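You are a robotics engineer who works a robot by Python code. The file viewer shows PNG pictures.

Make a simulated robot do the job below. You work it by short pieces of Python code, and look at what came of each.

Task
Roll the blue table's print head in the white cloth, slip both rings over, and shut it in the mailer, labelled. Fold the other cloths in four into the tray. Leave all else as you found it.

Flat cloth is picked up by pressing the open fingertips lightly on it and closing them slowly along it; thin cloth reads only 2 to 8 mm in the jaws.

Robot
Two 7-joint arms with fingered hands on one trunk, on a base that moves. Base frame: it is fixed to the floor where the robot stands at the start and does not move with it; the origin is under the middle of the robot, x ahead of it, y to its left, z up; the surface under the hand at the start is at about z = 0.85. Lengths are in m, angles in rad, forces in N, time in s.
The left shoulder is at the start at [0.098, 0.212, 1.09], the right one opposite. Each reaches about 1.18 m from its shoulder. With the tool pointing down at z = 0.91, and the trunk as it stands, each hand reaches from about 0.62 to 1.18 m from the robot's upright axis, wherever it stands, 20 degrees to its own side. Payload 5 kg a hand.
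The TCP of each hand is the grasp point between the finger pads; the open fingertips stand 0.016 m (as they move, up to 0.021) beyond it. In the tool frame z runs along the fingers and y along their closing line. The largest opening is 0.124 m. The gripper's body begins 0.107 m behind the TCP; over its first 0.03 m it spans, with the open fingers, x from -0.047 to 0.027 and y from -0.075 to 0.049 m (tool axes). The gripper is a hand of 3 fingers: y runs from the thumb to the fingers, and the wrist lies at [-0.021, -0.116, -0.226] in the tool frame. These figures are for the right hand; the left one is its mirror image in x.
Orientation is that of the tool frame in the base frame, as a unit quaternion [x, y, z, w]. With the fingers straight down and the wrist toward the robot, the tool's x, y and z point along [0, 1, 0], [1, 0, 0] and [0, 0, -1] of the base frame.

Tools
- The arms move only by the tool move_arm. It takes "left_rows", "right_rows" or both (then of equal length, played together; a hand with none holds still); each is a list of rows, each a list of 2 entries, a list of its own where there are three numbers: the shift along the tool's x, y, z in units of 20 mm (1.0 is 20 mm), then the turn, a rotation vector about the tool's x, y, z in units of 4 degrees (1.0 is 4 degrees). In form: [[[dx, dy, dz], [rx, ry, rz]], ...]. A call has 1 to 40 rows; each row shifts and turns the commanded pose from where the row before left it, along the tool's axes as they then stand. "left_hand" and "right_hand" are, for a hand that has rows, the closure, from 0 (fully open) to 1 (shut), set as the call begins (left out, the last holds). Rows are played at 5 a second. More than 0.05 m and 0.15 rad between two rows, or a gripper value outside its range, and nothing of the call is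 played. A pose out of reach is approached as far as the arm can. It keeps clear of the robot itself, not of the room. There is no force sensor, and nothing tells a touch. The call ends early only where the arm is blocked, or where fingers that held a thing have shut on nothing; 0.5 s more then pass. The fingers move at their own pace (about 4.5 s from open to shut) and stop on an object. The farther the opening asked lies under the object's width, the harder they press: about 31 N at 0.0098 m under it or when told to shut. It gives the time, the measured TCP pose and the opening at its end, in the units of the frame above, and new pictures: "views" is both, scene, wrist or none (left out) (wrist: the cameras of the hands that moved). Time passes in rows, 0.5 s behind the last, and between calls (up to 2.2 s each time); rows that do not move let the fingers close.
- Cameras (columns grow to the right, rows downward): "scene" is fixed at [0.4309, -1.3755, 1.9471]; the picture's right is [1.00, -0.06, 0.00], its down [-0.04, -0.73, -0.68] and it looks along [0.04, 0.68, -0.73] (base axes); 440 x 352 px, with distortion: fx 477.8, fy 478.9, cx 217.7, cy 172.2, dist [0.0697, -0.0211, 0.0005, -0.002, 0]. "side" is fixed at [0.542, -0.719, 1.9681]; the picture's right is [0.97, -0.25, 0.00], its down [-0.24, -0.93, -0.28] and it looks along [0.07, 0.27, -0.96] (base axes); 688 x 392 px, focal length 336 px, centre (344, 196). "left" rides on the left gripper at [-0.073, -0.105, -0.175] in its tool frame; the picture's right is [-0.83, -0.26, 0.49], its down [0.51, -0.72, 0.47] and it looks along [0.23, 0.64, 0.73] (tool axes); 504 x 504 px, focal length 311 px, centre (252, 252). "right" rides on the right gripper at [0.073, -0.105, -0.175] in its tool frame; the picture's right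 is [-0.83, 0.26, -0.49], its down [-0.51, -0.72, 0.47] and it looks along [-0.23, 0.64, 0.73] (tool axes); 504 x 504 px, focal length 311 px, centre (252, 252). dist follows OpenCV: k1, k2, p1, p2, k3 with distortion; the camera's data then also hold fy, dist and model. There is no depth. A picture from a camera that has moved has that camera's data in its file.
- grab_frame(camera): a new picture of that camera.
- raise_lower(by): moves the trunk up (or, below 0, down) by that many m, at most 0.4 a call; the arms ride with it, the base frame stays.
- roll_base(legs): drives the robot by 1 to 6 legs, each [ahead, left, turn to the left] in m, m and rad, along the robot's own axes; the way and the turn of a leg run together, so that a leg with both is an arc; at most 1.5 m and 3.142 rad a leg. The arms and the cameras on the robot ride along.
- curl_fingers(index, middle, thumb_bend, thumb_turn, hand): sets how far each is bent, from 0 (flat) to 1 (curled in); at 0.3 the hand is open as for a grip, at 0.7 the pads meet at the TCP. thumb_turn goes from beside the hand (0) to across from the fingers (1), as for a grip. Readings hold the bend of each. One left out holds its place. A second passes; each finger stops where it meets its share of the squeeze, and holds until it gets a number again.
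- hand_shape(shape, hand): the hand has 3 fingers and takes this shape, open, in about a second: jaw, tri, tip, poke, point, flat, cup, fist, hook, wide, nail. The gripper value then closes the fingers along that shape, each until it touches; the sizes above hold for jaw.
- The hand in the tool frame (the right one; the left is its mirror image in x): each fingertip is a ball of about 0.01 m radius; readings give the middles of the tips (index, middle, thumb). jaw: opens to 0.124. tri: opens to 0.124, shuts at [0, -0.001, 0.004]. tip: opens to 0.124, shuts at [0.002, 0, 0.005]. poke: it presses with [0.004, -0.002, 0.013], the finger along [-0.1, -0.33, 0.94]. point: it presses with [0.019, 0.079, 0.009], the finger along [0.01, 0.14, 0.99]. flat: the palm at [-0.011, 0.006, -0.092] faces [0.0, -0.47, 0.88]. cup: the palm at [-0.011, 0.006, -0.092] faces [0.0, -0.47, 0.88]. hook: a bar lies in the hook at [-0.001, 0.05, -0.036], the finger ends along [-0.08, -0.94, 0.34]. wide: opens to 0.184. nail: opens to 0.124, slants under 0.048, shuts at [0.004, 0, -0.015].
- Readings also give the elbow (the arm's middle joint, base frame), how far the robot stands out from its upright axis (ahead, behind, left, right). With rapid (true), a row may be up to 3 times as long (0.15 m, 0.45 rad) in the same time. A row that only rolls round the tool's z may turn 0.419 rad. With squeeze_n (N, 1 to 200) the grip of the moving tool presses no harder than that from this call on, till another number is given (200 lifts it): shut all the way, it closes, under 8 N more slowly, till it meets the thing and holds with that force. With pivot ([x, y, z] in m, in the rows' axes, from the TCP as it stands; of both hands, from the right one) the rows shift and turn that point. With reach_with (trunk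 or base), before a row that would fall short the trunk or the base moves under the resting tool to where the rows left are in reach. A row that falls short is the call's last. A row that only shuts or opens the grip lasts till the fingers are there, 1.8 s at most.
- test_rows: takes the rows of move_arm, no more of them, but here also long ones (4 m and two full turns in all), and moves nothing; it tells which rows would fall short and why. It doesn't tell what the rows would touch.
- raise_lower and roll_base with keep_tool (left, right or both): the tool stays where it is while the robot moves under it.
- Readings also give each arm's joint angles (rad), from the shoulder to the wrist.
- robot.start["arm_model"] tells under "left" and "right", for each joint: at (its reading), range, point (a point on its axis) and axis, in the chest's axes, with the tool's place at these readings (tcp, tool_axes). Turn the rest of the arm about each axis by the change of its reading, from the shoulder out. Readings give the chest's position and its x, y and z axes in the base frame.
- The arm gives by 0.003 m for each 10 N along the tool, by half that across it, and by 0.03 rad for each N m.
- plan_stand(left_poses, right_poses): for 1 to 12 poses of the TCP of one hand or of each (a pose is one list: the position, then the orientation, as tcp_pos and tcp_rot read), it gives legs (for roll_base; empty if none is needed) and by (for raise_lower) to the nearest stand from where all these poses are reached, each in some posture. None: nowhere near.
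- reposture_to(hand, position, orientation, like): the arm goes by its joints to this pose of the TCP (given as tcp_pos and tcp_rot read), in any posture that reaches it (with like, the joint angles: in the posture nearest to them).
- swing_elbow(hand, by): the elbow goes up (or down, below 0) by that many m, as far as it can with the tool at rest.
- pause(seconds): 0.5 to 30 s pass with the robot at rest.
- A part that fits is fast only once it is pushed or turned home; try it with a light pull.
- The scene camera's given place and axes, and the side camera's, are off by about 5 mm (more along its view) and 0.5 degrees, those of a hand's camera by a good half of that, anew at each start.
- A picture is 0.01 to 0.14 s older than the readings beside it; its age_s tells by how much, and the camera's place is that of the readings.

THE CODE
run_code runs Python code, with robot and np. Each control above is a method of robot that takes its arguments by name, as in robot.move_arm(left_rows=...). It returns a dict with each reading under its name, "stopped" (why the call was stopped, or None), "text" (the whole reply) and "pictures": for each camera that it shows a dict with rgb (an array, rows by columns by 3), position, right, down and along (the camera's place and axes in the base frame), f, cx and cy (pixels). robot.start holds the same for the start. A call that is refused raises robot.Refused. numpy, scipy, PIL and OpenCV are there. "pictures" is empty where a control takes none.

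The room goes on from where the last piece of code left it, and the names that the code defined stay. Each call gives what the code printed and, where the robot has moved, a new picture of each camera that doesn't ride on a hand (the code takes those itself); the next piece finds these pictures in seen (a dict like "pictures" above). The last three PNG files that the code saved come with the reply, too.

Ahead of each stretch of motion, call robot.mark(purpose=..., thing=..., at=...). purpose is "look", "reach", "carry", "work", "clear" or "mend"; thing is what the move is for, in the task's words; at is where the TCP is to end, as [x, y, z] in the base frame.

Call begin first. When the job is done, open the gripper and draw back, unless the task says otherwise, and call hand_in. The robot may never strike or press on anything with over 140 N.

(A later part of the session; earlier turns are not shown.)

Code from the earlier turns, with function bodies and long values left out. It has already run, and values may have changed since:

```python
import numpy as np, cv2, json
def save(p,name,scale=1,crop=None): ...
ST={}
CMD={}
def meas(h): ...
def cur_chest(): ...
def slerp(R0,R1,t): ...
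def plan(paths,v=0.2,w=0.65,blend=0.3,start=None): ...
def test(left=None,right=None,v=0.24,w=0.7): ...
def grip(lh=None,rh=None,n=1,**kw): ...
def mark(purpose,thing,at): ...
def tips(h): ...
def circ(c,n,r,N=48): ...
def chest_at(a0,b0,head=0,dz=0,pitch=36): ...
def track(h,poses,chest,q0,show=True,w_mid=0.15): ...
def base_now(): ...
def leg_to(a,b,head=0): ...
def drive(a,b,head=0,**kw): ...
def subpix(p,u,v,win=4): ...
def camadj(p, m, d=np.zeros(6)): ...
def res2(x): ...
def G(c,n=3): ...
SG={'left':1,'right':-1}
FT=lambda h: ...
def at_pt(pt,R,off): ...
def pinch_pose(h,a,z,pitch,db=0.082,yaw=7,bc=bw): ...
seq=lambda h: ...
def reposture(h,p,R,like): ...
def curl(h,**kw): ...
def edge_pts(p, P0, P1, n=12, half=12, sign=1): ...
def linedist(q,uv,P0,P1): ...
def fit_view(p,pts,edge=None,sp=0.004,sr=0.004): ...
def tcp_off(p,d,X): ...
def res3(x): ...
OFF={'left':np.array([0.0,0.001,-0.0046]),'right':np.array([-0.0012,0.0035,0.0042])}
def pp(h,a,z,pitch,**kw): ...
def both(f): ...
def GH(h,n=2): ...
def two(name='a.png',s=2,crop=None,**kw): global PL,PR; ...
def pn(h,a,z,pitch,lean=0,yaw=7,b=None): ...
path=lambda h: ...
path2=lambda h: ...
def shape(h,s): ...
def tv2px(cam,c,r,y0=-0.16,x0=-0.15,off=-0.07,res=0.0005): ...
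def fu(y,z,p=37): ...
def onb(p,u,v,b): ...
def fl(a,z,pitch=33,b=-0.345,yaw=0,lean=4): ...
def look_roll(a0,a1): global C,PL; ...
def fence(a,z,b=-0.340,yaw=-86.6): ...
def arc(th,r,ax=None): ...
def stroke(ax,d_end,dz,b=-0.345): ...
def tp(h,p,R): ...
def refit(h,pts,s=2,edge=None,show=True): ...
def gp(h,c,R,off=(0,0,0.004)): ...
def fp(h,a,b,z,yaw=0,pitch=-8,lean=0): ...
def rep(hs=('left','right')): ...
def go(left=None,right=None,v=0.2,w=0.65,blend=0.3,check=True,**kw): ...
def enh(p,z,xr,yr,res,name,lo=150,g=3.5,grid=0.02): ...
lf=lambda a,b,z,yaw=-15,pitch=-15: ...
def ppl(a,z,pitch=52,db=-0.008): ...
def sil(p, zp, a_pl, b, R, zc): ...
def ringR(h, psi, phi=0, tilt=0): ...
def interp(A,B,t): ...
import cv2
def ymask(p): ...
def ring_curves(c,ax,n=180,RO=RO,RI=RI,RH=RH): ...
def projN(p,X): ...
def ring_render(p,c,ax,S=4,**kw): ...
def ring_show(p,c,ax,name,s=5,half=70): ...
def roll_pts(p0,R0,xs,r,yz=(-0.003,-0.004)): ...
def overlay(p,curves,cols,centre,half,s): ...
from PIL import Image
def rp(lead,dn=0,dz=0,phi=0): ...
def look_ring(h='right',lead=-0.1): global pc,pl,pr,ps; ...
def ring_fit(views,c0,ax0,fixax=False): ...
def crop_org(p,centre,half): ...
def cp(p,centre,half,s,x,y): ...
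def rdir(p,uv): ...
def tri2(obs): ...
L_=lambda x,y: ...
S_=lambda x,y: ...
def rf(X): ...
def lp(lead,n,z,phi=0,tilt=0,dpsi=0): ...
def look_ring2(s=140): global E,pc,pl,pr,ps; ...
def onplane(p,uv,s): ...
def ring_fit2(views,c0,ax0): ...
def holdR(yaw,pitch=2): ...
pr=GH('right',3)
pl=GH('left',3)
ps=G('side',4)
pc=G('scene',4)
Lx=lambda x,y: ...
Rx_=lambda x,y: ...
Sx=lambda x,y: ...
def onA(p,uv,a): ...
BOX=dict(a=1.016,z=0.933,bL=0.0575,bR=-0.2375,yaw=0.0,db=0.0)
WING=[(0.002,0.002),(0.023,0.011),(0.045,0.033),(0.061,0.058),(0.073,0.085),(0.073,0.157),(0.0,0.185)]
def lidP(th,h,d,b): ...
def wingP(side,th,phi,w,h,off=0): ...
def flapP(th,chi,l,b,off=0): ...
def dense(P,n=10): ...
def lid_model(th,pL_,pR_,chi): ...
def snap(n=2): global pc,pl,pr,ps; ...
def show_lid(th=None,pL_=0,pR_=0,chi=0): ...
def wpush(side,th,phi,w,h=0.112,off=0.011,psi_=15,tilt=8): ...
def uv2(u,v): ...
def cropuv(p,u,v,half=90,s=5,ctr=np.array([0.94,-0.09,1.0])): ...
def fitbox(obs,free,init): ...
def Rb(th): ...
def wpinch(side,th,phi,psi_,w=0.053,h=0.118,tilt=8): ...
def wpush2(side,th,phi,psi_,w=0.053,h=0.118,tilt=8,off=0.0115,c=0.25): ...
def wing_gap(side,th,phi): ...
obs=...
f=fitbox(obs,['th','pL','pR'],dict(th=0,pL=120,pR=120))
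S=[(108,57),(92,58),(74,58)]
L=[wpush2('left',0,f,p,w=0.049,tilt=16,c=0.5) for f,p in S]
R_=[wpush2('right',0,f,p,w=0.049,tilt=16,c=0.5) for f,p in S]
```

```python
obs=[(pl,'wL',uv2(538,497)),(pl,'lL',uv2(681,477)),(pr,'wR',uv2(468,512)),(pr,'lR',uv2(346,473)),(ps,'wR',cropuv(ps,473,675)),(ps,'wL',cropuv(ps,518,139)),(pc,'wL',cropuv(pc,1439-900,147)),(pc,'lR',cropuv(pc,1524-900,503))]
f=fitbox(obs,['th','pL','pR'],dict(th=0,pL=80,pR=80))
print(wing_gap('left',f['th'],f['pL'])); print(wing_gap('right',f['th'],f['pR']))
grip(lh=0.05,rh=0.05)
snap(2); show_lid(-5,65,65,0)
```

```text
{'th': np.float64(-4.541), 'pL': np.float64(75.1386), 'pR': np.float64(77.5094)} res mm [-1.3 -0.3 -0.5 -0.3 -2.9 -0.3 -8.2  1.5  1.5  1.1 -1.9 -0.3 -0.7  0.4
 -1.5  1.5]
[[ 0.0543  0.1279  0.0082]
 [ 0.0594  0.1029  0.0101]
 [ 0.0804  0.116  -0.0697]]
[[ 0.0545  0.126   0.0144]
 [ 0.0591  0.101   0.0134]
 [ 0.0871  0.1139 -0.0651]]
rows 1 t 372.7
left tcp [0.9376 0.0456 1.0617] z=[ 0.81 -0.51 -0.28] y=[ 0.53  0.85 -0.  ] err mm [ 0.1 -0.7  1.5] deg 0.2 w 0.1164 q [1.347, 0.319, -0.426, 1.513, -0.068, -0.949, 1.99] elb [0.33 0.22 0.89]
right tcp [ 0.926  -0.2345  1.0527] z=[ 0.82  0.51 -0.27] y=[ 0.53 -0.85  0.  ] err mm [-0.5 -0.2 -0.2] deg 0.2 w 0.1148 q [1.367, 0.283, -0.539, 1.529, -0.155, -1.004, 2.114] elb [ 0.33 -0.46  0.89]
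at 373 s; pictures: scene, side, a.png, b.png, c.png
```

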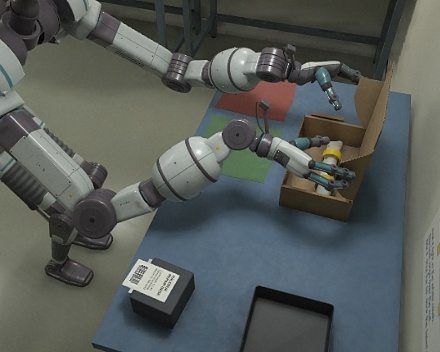

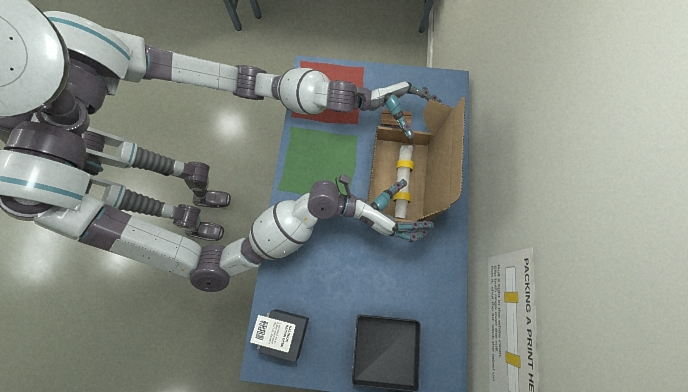

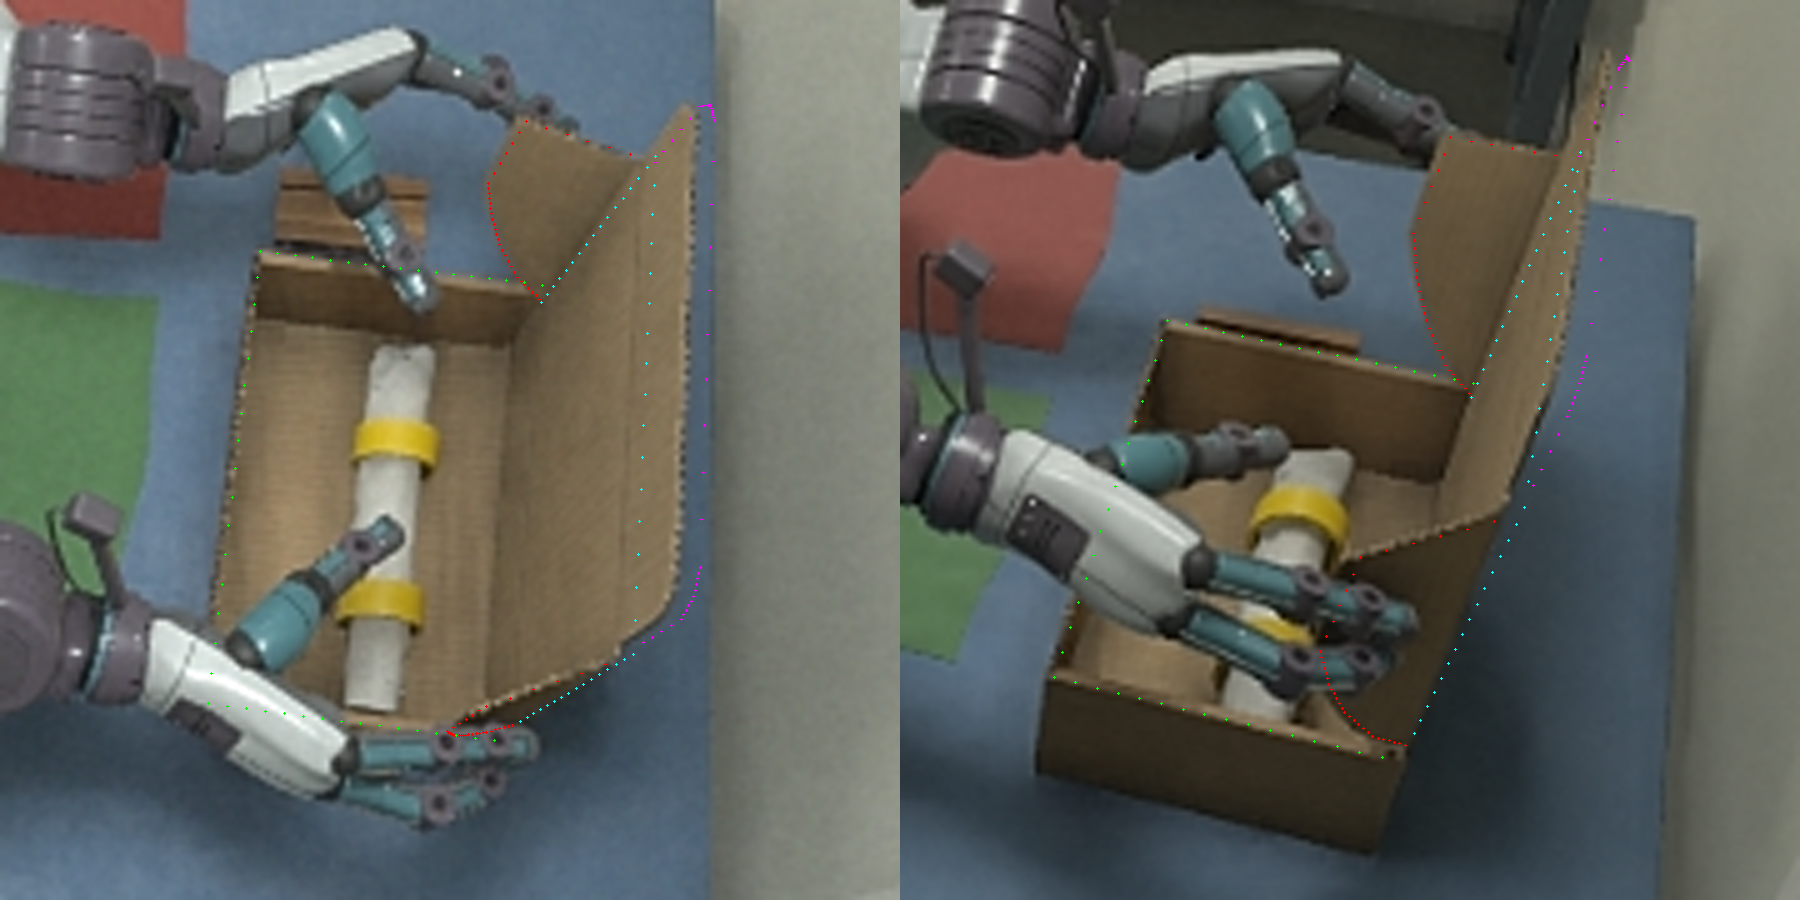

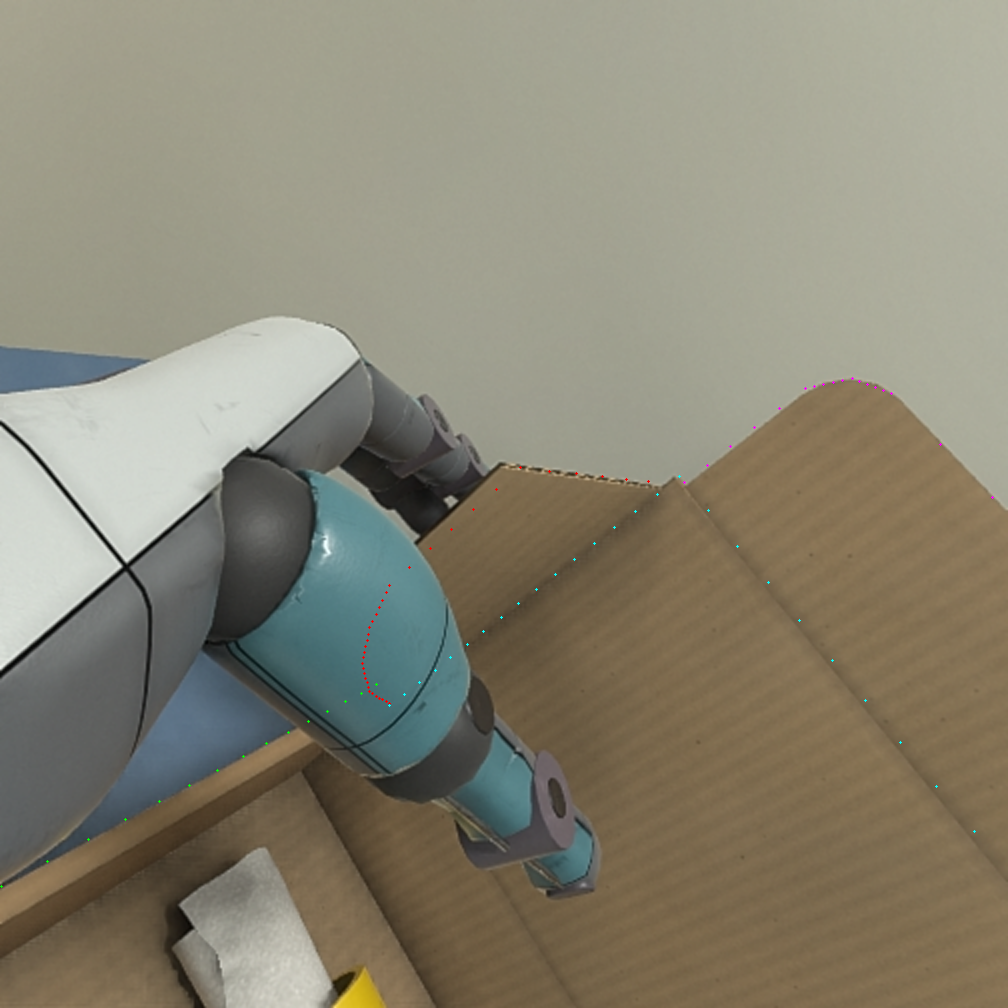

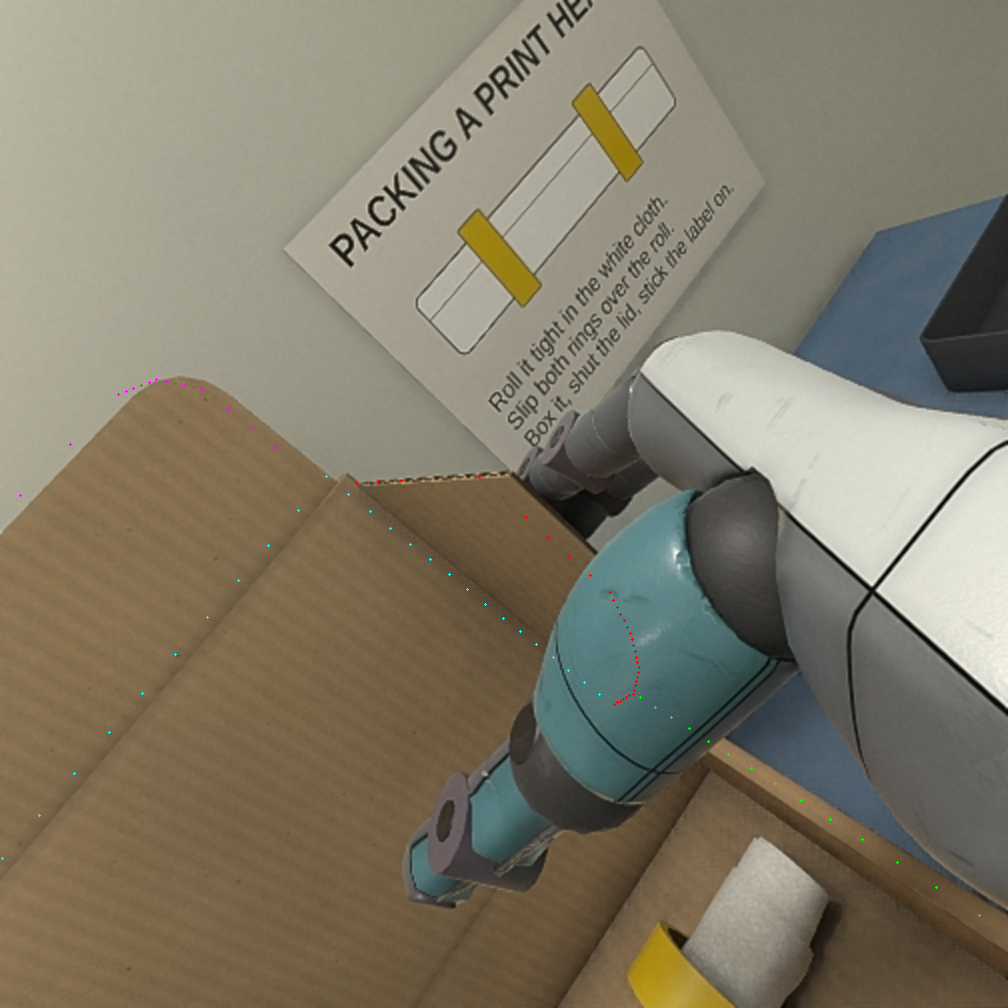

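```python
obs=[(pl,'wL',uv2(501,464)),(pl,'lL',uv2(675,476)),(pr,'wR',uv2(511,473)),(pr,'lR',uv2(347,473)),(ps,'wR',cropuv(ps,470,709)),(ps,'wL',cropuv(ps,519,116)),(pc,'wL',cropuv(pc,1444-900,131)),(pc,'lR',cropuv(pc,1509-900,500)),(pc,'wR',cropuv(pc,1340-900,566))]
f=fitbox(obs,['th','pL','pR'],dict(th=0,pL=60,pR=60))
print(wing_gap('left',f['th'],f['pL'])); print(wing_gap('right',f['th'],f['pR']))
ps=G('side',6); pc=G('scene',6)
Image.fromarray(np.hstack([overlay(ps,[],[],np.array([0.96,0.09,1.06]),30,14),overlay(ps,[],[],np.array([0.95,-0.27,1.06]),30,14)])).save('a.png')
save(pl,'b.png',6,(190,180,300,300)); save(pr,'c.png',6,(210,180,320,300))
```

```text
{'th': np.float64(-1.9666), 'pL': np.float64(59.2462), 'pR': np.float64(61.7225)} res mm [-1.5 -1.6 -0.1  0.1 -4.2  0.6 -7.1  1.9  1.   1.7 -1.6 -1.3 -1.3  1.6
 -2.9  0.7  1.8 -1.1]
[[ 0.0505  0.129   0.0237]
 [ 0.0558  0.1052  0.0234]
 [ 0.0534  0.12   -0.1136]]
[[ 0.0483  0.1286  0.0258]
 [ 0.0549  0.104   0.0273]
 [ 0.0648  0.1182 -0.1105]]
at 373 s; pictures: a.png, b.png, c.png
```

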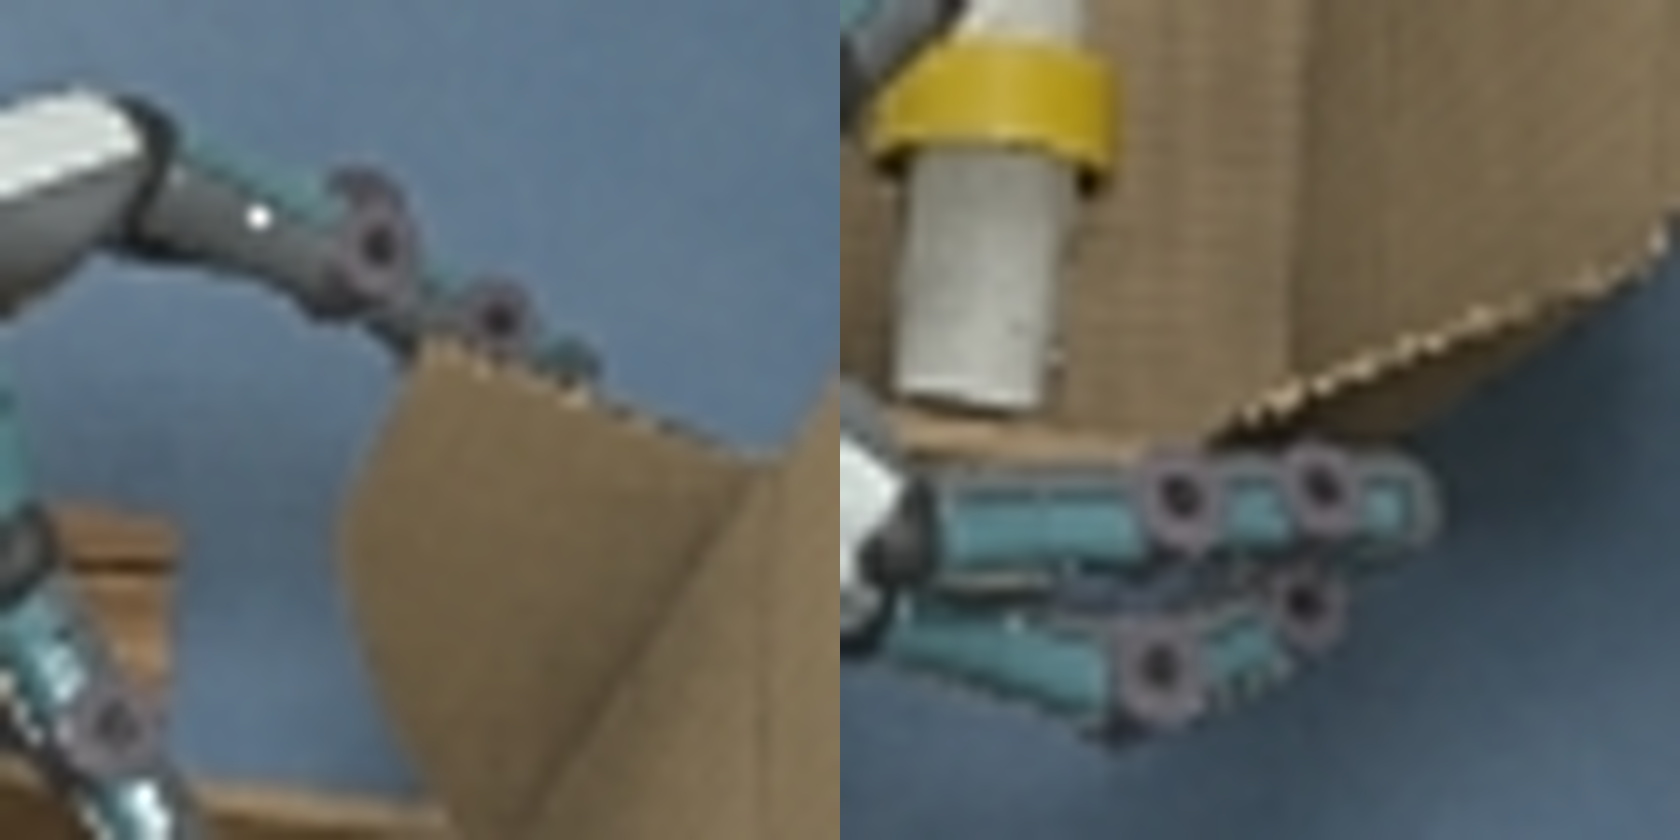

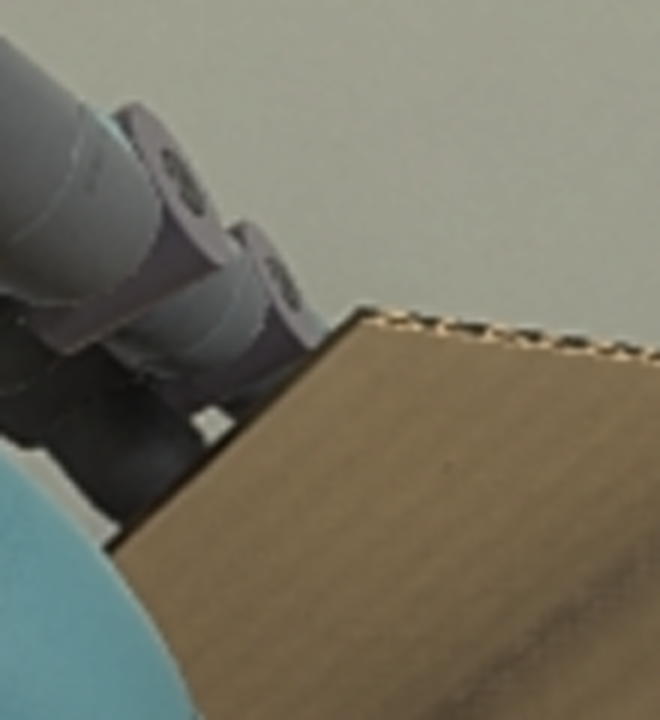

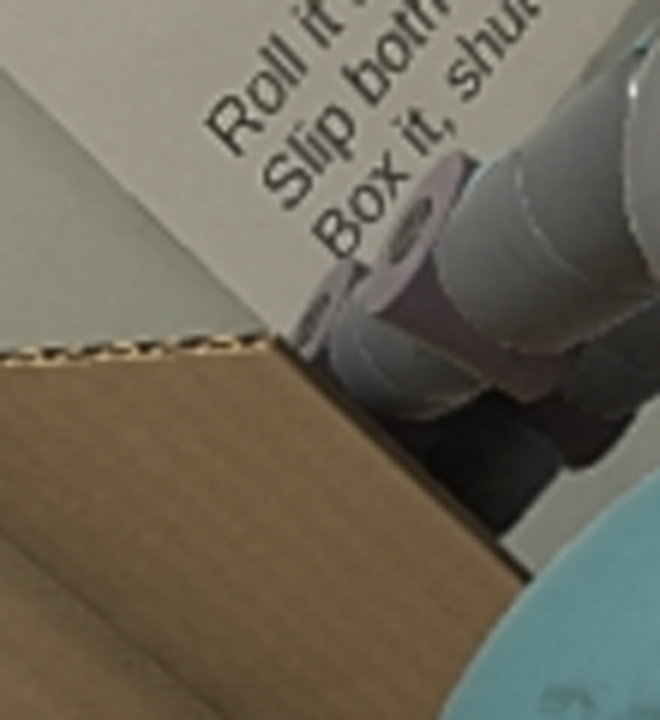

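```python
def mkR(y,z):
    y=np.array(y,float); y/=np.linalg.norm(y); z=np.array(z,float); z-=y*(z@y); z/=np.linalg.norm(z); return np.column_stack([np.cross(y,z),y,z])
def lidc(th,X,side='left'):
    b0=BOX['bL'] if side=='left' else BOX['bR']; o=lidP(th,0,0,b0)
    E=[lidP(th,1,0,b0)-o,lidP(th,0,1,b0)-o,(lidP(th,0,0,b0+1)-o)*SG[side]]
    return np.array([[(x-o)@e for e in E] for x in np.atleast_2d(X)])
def tipsT(h):
    p,R=meas(h); return (np.array(tips(h))-p)@R
print(tipsT('left'),tipsT('right'))
R0=mkR((0.76,-0.25,0.60),(0.23,-0.77,-0.60)); R1=mkR((0.48,-0.74,0.47),(0.1,-0.49,-0.87))
TL=np.array([[-0.0085,0.0405,0.007],[0.016,0.041,0.007],[0,-0.0415,0.005]])
def lth(th,phi,s,w=0.036,h=0.122,off=0.0115,dz=0):
    return gp('left',wingP('left',th,phi,w,h,off)+[0,0,dz],slerp(R0,R1,s),TL[2])
KN=np.array([[-0.012,0.05,-0.04],[-0.012,0.05,-0.085],[0,-0.06,-0.04]])
for th,phi,s in((-2,60,0),(-1,80,0),(0,103,0),(10,103,0.25),(20,103,0.55),(30,103,0.8),(40,103,0.93),(53,103,1)):
    p,R=lth(th,phi,s); print(th,phi,np.round(lidc(th,p+OFF['left']+np.vstack([TL,KN])@R.T),3).tolist())
P=[lth(-2,60,0,off=0.03),lth(0,103,0),lth(20,103,0.55),lth(40,103,0.93),lth(53,103,1)]
q=track('left',P,cur_chest(),q0=ST['left_joint angles'])
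print([ (k,ST[k]) for k in ST if 'stand' in k or 'trunk' in k])
```

```text
[[-0.0076  0.0687  0.0046]
 [ 0.0167  0.0681  0.0054]
 [-0.0001 -0.0687  0.0032]] [[ 0.0089  0.0686  0.0051]
 [-0.0167  0.069   0.0046]
 [ 0.0004 -0.0689  0.0031]]
-2 60 [[0.176, -0.031, 0.002], [0.164, -0.046, 0.017], [0.122, 0.025, 0.028], [0.212, -0.023, 0.034], [0.239, -0.012, 0.068], [0.137, 0.051, 0.066]]
-1 80 [[0.175, -0.024, -0.008], [0.163, -0.039, 0.007], [0.122, 0.033, 0.018], [0.211, -0.017, 0.023], [0.238, -0.006, 0.058], [0.138, 0.059, 0.056]]
0 103 [[0.174, -0.021, -0.022], [0.162, -0.036, -0.008], [0.122, 0.038, 0.003], [0.21, -0.014, 0.009], [0.237, -0.003, 0.043], [0.138, 0.063, 0.042]]
10 103 [[0.163, -0.024, -0.034], [0.15, -0.039, -0.019], [0.122, 0.038, 0.003], [0.202, -0.026, -0.006], [0.234, -0.022, 0.026], [0.145, 0.056, 0.042]]
20 103 [[0.151, -0.022, -0.046], [0.137, -0.037, -0.032], [0.122, 0.038, 0.003], [0.192, -0.033, -0.023], [0.226, -0.038, 0.005], [0.151, 0.047, 0.041]]
30 103 [[0.139, -0.018, -0.055], [0.124, -0.033, -0.042], [0.122, 0.038, 0.003], [0.179, -0.037, -0.037], [0.214, -0.051, -0.012], [0.154, 0.038, 0.04]]
40 103 [[0.129, -0.016, -0.059], [0.113, -0.029, -0.048], [0.122, 0.038, 0.003], [0.166, -0.042, -0.044], [0.199, -0.063, -0.021], [0.154, 0.03, 0.039]]
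53 103 [[0.118, -0.013, -0.062], [0.099, -0.023, -0.05], [0.122, 0.038, 0.003], [0.148, -0.048, -0.048], [0.176, -0.076, -0.026], [0.152, 0.022, 0.038]]
l [1.03 0.09 1.09] err 0.030 q [ 2.12  0.39 -1.89  0.33  0.22  0.93  2.1 ] marg 0.30 j4 elb [0.45 0.17 1.16] wr [0.87 0.3  1.15]
l [1.   0.05 1.09] err 0.013 q [ 2.09  0.37 -1.74  0.36  0.07  0.88  2.13] marg 0.33 j4 elb [0.43 0.22 1.17] wr [0.87 0.27 1.14]
l [0.95 0.04 1.07] err 0.000 q [ 2.13  0.43 -1.73  0.5  -0.15  0.98  2.03] marg 0.46 j4 elb [0.42 0.25 1.19] wr [0.87 0.26 1.17]
l [0.92 0.03 1.03] err 0.000 q [ 2.13  0.48 -1.72  0.64 -0.3   1.    1.95] marg 0.61 j4 elb [0.41 0.27 1.19] wr [0.86 0.24 1.16]
l [0.9  0.03 1.  ] err 0.000 q [ 2.11  0.52 -1.7   0.72 -0.35  0.97  1.93] marg 0.69 j4 elb [0.41 0.29 1.18] wr [0.85 0.24 1.14]
[('trunk travel left (down, up)', [-0.38, 0.183]), ('stands out', [1.1, 0.28, 0.43, 0.42])]
at 373 s; pictures: none, as the robot has not moved
```

```python
def Rpsi(y,psi_):
    y=np.array(y,float); y/=np.linalg.norm(y); p=np.radians(psi_); hd=np.array([np.sin(p),-np.cos(p),0]); t=np.arctan2(hd@y,y[2])
    return mkR(y,hd*np.cos(t)-np.array([0,0,np.sin(t)]))
TL=np.array([[-0.008,0.047,0.007],[0.0165,0.047,0.007],[0,-0.0475,0.005]])
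for psi_ in (26,32):
    R0=Rpsi((0.77,-0.22,0.60),psi_); print('psi',psi_,np.round(R0.T,2).tolist())
    for th,phi,s in((-2,60,0),(0,103,0),(10,103,0.25),(20,103,0.6),(30,103,0.85),(40,103,1),(53,103,1)):
        p,R=lth(th,phi,s,w=0.04); print(th,phi,np.round(lidc(th,p+OFF['left']+np.vstack([TL,KN])@R.T),3).tolist())
    P=[lth(-2,60,0,w=0.04,off=0.02),lth(0,103,0,w=0.04),lth(10,103,0.25,w=0.04),lth(20,103,0.6,w=0.04),lth(40,103,1,w=0.04),lth(53,103,1,w=0.04)]
    q=track('left',P,cur_chest(),q0=ST['left_joint angles'])
    test(left=P)
```

```text
psi 26 [[0.55, 0.71, -0.44], [0.77, -0.22, 0.6], [0.33, -0.67, -0.67]]
-2 60 [[0.183, -0.039, 0.004], [0.173, -0.052, 0.022], [0.122, 0.029, 0.03], [0.218, -0.022, 0.032], [0.247, -0.005, 0.061], [0.144, 0.055, 0.062]]
0 103 [[0.181, -0.028, -0.024], [0.17, -0.041, -0.006], [0.122, 0.042, 0.002], [0.216, -0.012, 0.004], [0.246, 0.003, 0.034], [0.144, 0.067, 0.034]]
10 103 [[0.167, -0.032, -0.037], [0.155, -0.045, -0.021], [0.122, 0.042, 0.002], [0.206, -0.025, -0.011], [0.24, -0.019, 0.017], [0.15, 0.058, 0.035]]
20 103 [[0.152, -0.028, -0.055], [0.14, -0.043, -0.04], [0.122, 0.042, 0.002], [0.193, -0.032, -0.032], [0.23, -0.036, -0.006], [0.155, 0.047, 0.035]]
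30 103 [[0.14, -0.022, -0.066], [0.126, -0.037, -0.052], [0.122, 0.042, 0.002], [0.18, -0.036, -0.045], [0.216, -0.05, -0.022], [0.156, 0.037, 0.034]]
40 103 [[0.13, -0.018, -0.071], [0.113, -0.031, -0.06], [0.122, 0.042, 0.002], [0.167, -0.04, -0.053], [0.2, -0.061, -0.031], [0.155, 0.029, 0.033]]
53 103 [[0.116, -0.018, -0.071], [0.097, -0.027, -0.06], [0.122, 0.042, 0.002], [0.148, -0.048, -0.053], [0.175, -0.076, -0.031], [0.151, 0.022, 0.033]]
l [1.02 0.08 1.09] err 0.000 q [ 1.93  0.33 -0.66  0.39  1.95 -0.87 -0.78] marg 0.36 j4 elb [0.43 0.22 1.13] wr [0.87 0.28 1.16]
l [1.   0.05 1.09] err 0.000 q [ 1.81  0.4  -0.66  0.71  1.82 -0.78 -0.56] marg 0.67 j4 elb [0.41 0.25 1.08] wr [0.85 0.24 1.16]
l [0.98 0.04 1.08] err 0.000 q [ 1.81  0.39 -0.62  0.7   1.79 -0.92 -0.66] marg 0.67 j4 elb [0.41 0.25 1.08] wr [0.85 0.24 1.17]
l [0.95 0.03 1.07] err 0.000 q [ 1.85  0.36 -0.6   0.62  1.76 -1.11 -0.83] marg 0.59 j4 elb [0.42 0.23 1.1 ] wr [0.86 0.24 1.18]
l [0.92 0.03 1.03] err 0.000 q [ 1.84  0.35 -0.61  0.63  1.73 -1.27 -0.97] marg 0.60 j4 elb [0.42 0.23 1.09] wr [0.86 0.23 1.17]
l [0.91 0.03 1.  ] err 0.000 q [ 1.77  0.38 -0.59  0.73  1.72 -1.25 -0.95] marg 0.69 j4 elb [0.41 0.24 1.06] wr [0.85 0.23 1.14]
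test(16 rows, step 1): every row is in reach
left fingertips at the last pose, as now bent (base frame): [[0.862, -0.354, 1.035], [0.886, -0.35, 1.031], [0.844, -0.233, 0.971]]
psi 32 [[0.52, 0.77, -0.38], [0.77, -0.22, 0.6], [0.38, -0.6, -0.7]]
-2 60 [[0.183, -0.039, 0.004], [0.174, -0.052, 0.023], [0.122, 0.029, 0.03], [0.218, -0.02, 0.028], [0.25, -0.001, 0.054], [0.145, 0.057, 0.059]]
0 103 [[0.18, -0.028, -0.024], [0.171, -0.041, -0.005], [0.122, 0.042, 0.002], [0.217, -0.01, 0.0], [0.248, 0.007, 0.027], [0.146, 0.069, 0.031]]
10 103 [[0.166, -0.032, -0.038], [0.156, -0.046, -0.02], [0.122, 0.042, 0.002], [0.206, -0.024, -0.014], [0.242, -0.016, 0.012], [0.152, 0.06, 0.033]]
20 103 [[0.151, -0.028, -0.055], [0.14, -0.043, -0.039], [0.122, 0.042, 0.002], [0.193, -0.031, -0.033], [0.231, -0.035, -0.008], [0.156, 0.048, 0.034]]
30 103 [[0.14, -0.022, -0.066], [0.126, -0.037, -0.052], [0.122, 0.042, 0.002], [0.18, -0.036, -0.046], [0.216, -0.049, -0.023], [0.156, 0.038, 0.034]]
40 103 [[0.13, -0.018, -0.071], [0.113, -0.031, -0.06], [0.122, 0.042, 0.002], [0.167, -0.04, -0.053], [0.2, -0.061, -0.031], [0.155, 0.029, 0.033]]
53 103 [[0.116, -0.018, -0.071], [0.097, -0.027, -0.06], [0.122, 0.042, 0.002], [0.148, -0.048, -0.053], [0.175, -0.076, -0.031], [0.151, 0.022, 0.033]]
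l [1.02 0.08 1.09] err 0.000 q [ 1.89  0.41 -0.79  0.59  1.91 -0.75 -0.65] marg 0.55 j4 elb [0.42 0.25 1.11] wr [0.86 0.26 1.17]
l [1.   0.05 1.09] err 0.000 q [ 1.82  0.46 -0.79  0.81  1.78 -0.68 -0.45] marg 0.78 j4 elb [0.4  0.27 1.08] wr [0.84 0.23 1.17]
l [0.98 0.04 1.08] err 0.000 q [ 1.81  0.44 -0.72  0.79  1.79 -0.83 -0.6 ] marg 0.76 j4 elb [0.41 0.27 1.08] wr [0.84 0.23 1.18]
l [0.95 0.03 1.07] err 0.000 q [ 1.85  0.39 -0.67  0.69  1.8  -1.05 -0.8 ] marg 0.65 j4 elb [0.42 0.24 1.1 ] wr [0.85 0.24 1.18]
l [0.92 0.03 1.03] err 0.000 q [ 1.85  0.36 -0.66  0.63  1.78 -1.25 -0.98] marg 0.60 j4 elb [0.42 0.23 1.1 ] wr [0.86 0.23 1.17]
l [0.91 0.03 1.  ] err 0.000 q [ 1.78  0.39 -0.64  0.73  1.77 -1.23 -0.95] marg 0.69 j4 elb [0.41 0.25 1.07] wr [0.85 0.23 1.14]
test(16 rows, step 1): every row is in reach
left fingertips at the last pose, as now bent (base frame): [[0.862, -0.355, 1.035], [0.885, -0.351, 1.031], [0.844, -0.234, 0.971]]
at 373 s; pictures: scene, side
```

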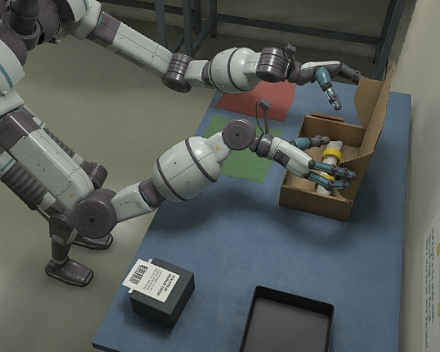

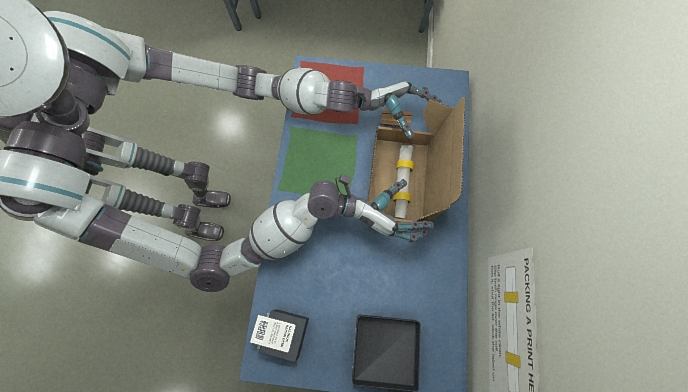

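```python
from scipy.spatial import cKDTree
from matplotlib.path import Path as _P if False else None
```

```text
Traceback (most recent call last):
  File "code157", line 2
    from matplotlib.path import Path as _P if False else None
                                           ^^
SyntaxError: invalid syntax
at 373 s; pictures: none, as the robot has not moved
```

```python
from scipy.spatial import cKDTree
def boxcloud(th,pL_,pR_,chi,body=True):
    X=[]; poly=np.array(WING,np.float32)
    for w in np.arange(0,0.0735,0.003):
        for h in np.arange(0,0.19,0.004):
            if cv2.pointPolygonTest(poly*1000,(float(w*1000),float(h*1000)),False)>=0: X+= [wingP('left',th,pL_,w,h),wingP('right',th,pR_,w,h)]
    for b in np.arange(BOX['bR'],BOX['bL']+1e-6,0.005):
        X+=[lidP(th,h,0,b) for h in np.arange(0,0.1901,0.005)]
        if -0.234<b<0.054: X+=[flapP(th,chi,l,b) for l in np.arange(0,0.0781,0.0039)]
    if body:
        for d in np.arange(-0.002,0.085,0.006):
            for h in np.arange(0,0.1931,0.005): X+=[lidP(90,h,d,b) for b in(0.0706,0.06,-0.239,-0.249)]
            for b in np.arange(-0.249,0.0706,0.005): X+=[lidP(90,0.193,d,b),lidP(90,0,d,b)]
    return cKDTree(np.array(X))
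def handpts(h,c):
    # skeleton points (tool frame) and radii for jaw closure c
    m=1 if h=='right' else -1; y=0.010+0.0618*(1-c); pts=[]
    for x in(0.009*m,-0.016*m):
        ch=np.array([[x,y,0.006],[x,y*0.75+0.016,-0.015],[x,0.45*y+0.03,-0.04],[x,0.04,-0.088]])
        pts+=[(p,0.011) for p in dense(ch,4)]
    ch=np.array([[0,-y,0.005],[0,-0.8*y-0.018,-0.016],[0,-0.45*y-0.034,-0.045]]); pts+=[(p,0.011) for p in dense(ch,4)]
    pts+=[(p,0.019) for p in dense(np.array([ch[-1],[0,-0.055,-0.10]]),4)]
    pts+=[(np.array([-0.008*m,yy,zz]),0.03) for yy,zz in((0.02,-0.105),(-0.01,-0.125),(-0.045,-0.14),(-0.075,-0.175))]
    pts+=[(np.array([-0.021*m,-0.116,-0.226]),0.055),(np.array([0.073*m,-0.105,-0.175]),0.022)]
    return np.array([p for p,r in pts]),np.array([r for p,r in pts])
def clear(h,poses,tree,c):
    out=[]
    for i,(p,R) in enumerate(poses):
        Pn,r=handpts(h,c[i] if hasattr(c,'__len__') else c); X=p+OFF[h]+Pn@R.T; d=tree.query(X)[0]-r; out.append((int(round(d.min()*1000)),int(d.argmin())))
    return out
R0=Rpsi((0.77,-0.22,0.60),26)
T=boxcloud(-2,59,62,0)
p0,Rc=CMD['left']
PS=lth(-2,59,0,w=0.04,off=0.02)
WP=[(np.array([0.922,0.13,1.075]),slerp(Rc,R0,0.2)),(np.array([0.955,0.175,1.095]),slerp(Rc,R0,0.6)),(PS[0]+[-0.012,0.035,0.003],slerp(Rc,R0,0.95)),PS]
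pp_=plan({'left':WP},0.12,0.55,0.3)['left']
print(clear('left',pp_,T,[min(0.4,0.05+0.045*i) for i in range(len(pp_))]))
test(left=WP)
```

```text
[(17, 5), (30, 0), (44, 0), (53, 24), (49, 24), (45, 24), (46, 24), (50, 24), (56, 24), (53, 24), (42, 24), (34, 24), (29, 24), (24, 24), (14, 24), (9, 24)]
test(11 rows, step 1): every row is in reach
left fingertips at the last pose, as now bent (base frame): [[1.025, -0.317, 1.135], [1.043, -0.305, 1.124], [0.942, -0.246, 1.05]]
at 373 s; pictures: scene, side
```

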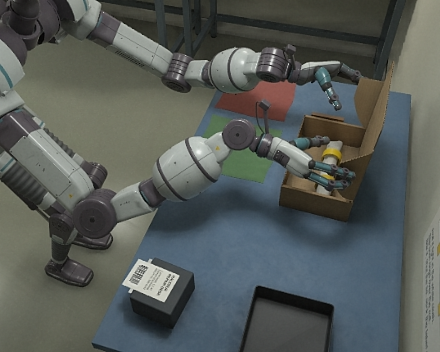

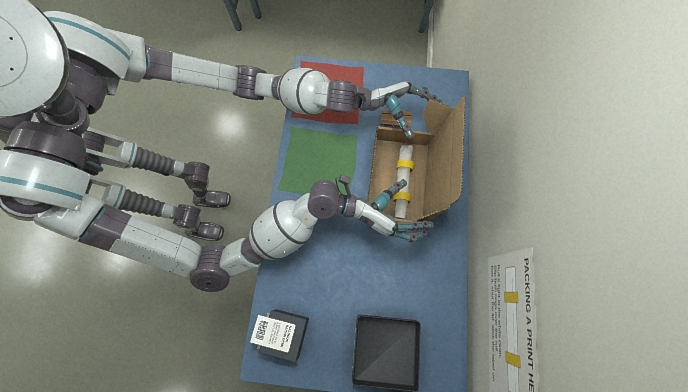

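```python
MR=np.array([-0.0163,0.046,0.007])
def rmid(th,phi,w=0.04,h=0.122,off=0.0115,dz=0,psi_=56,tilt=18):
    return gp('right',wingP('right',th,phi,w,h,off)+[0,0,dz],ringR('right',-psi_*SG['right'],0,tilt),MR)
PRs=rmid(-2,62,off=0.02); pr0,Rr=CMD['right']
WR=[(pr0+(PRs[0]-pr0)*s,slerp(Rr,PRs[1],s)) for s in(0.25,0.5,0.75,1)]
print(clear('right',WR,T,0.05))
mark('reach','mailer lid wings',PS[0])
go(left=WP,right=WR,v=0.12,w=0.55,lh=0.4)
curl('right',middle=0.47)
print(tipsT('left'),tipsT('right'))
snap(2); show_lid(-2,59,62,0)
```

```text
[(18, 6), (21, 7), (25, 8), (28, 9)]
rows 16 t 376.7
left tcp [1.0211 0.084  1.0932] z=[ 0.33 -0.67 -0.67] y=[ 0.77 -0.22  0.6 ] err mm [-0.5 -0.6  1. ] deg 0.1 w 0.0752 q [1.941, 0.339, -0.714, 0.389, 1.998, -0.864, -0.787] elb [0.43 0.22 1.14]
right tcp [ 0.945  -0.2426  1.0703] z=[ 0.79  0.53 -0.31] y=[ 0.55 -0.83 -0.  ] err mm [-0.9 -0.1 -0.5] deg 0.4 w 0.1148 q [1.426, 0.288, -0.536, 1.471, -0.066, -0.997, 2.037] elb [ 0.35 -0.46  0.92]
right curl None [0.31, 0.47, 0.35, 0.98] [[0.0089, 0.0686, 0.0051], [-0.0156, 0.0462, 0.0052], [0.0001, -0.0703, 0.0036]] 0.1236
[[-0.0075  0.047   0.0049]
 [ 0.0155  0.0469  0.0043]
 [ 0.0006 -0.049   0.0034]] [[ 8.90e-03  6.86e-02  5.10e-03]
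 [-1.56e-02  4.62e-02  5.20e-03]
 [ 1.00e-04 -7.03e-02  3.60e-03]]
at 378 s; pictures: scene, side, a.png, b.png, c.png
```

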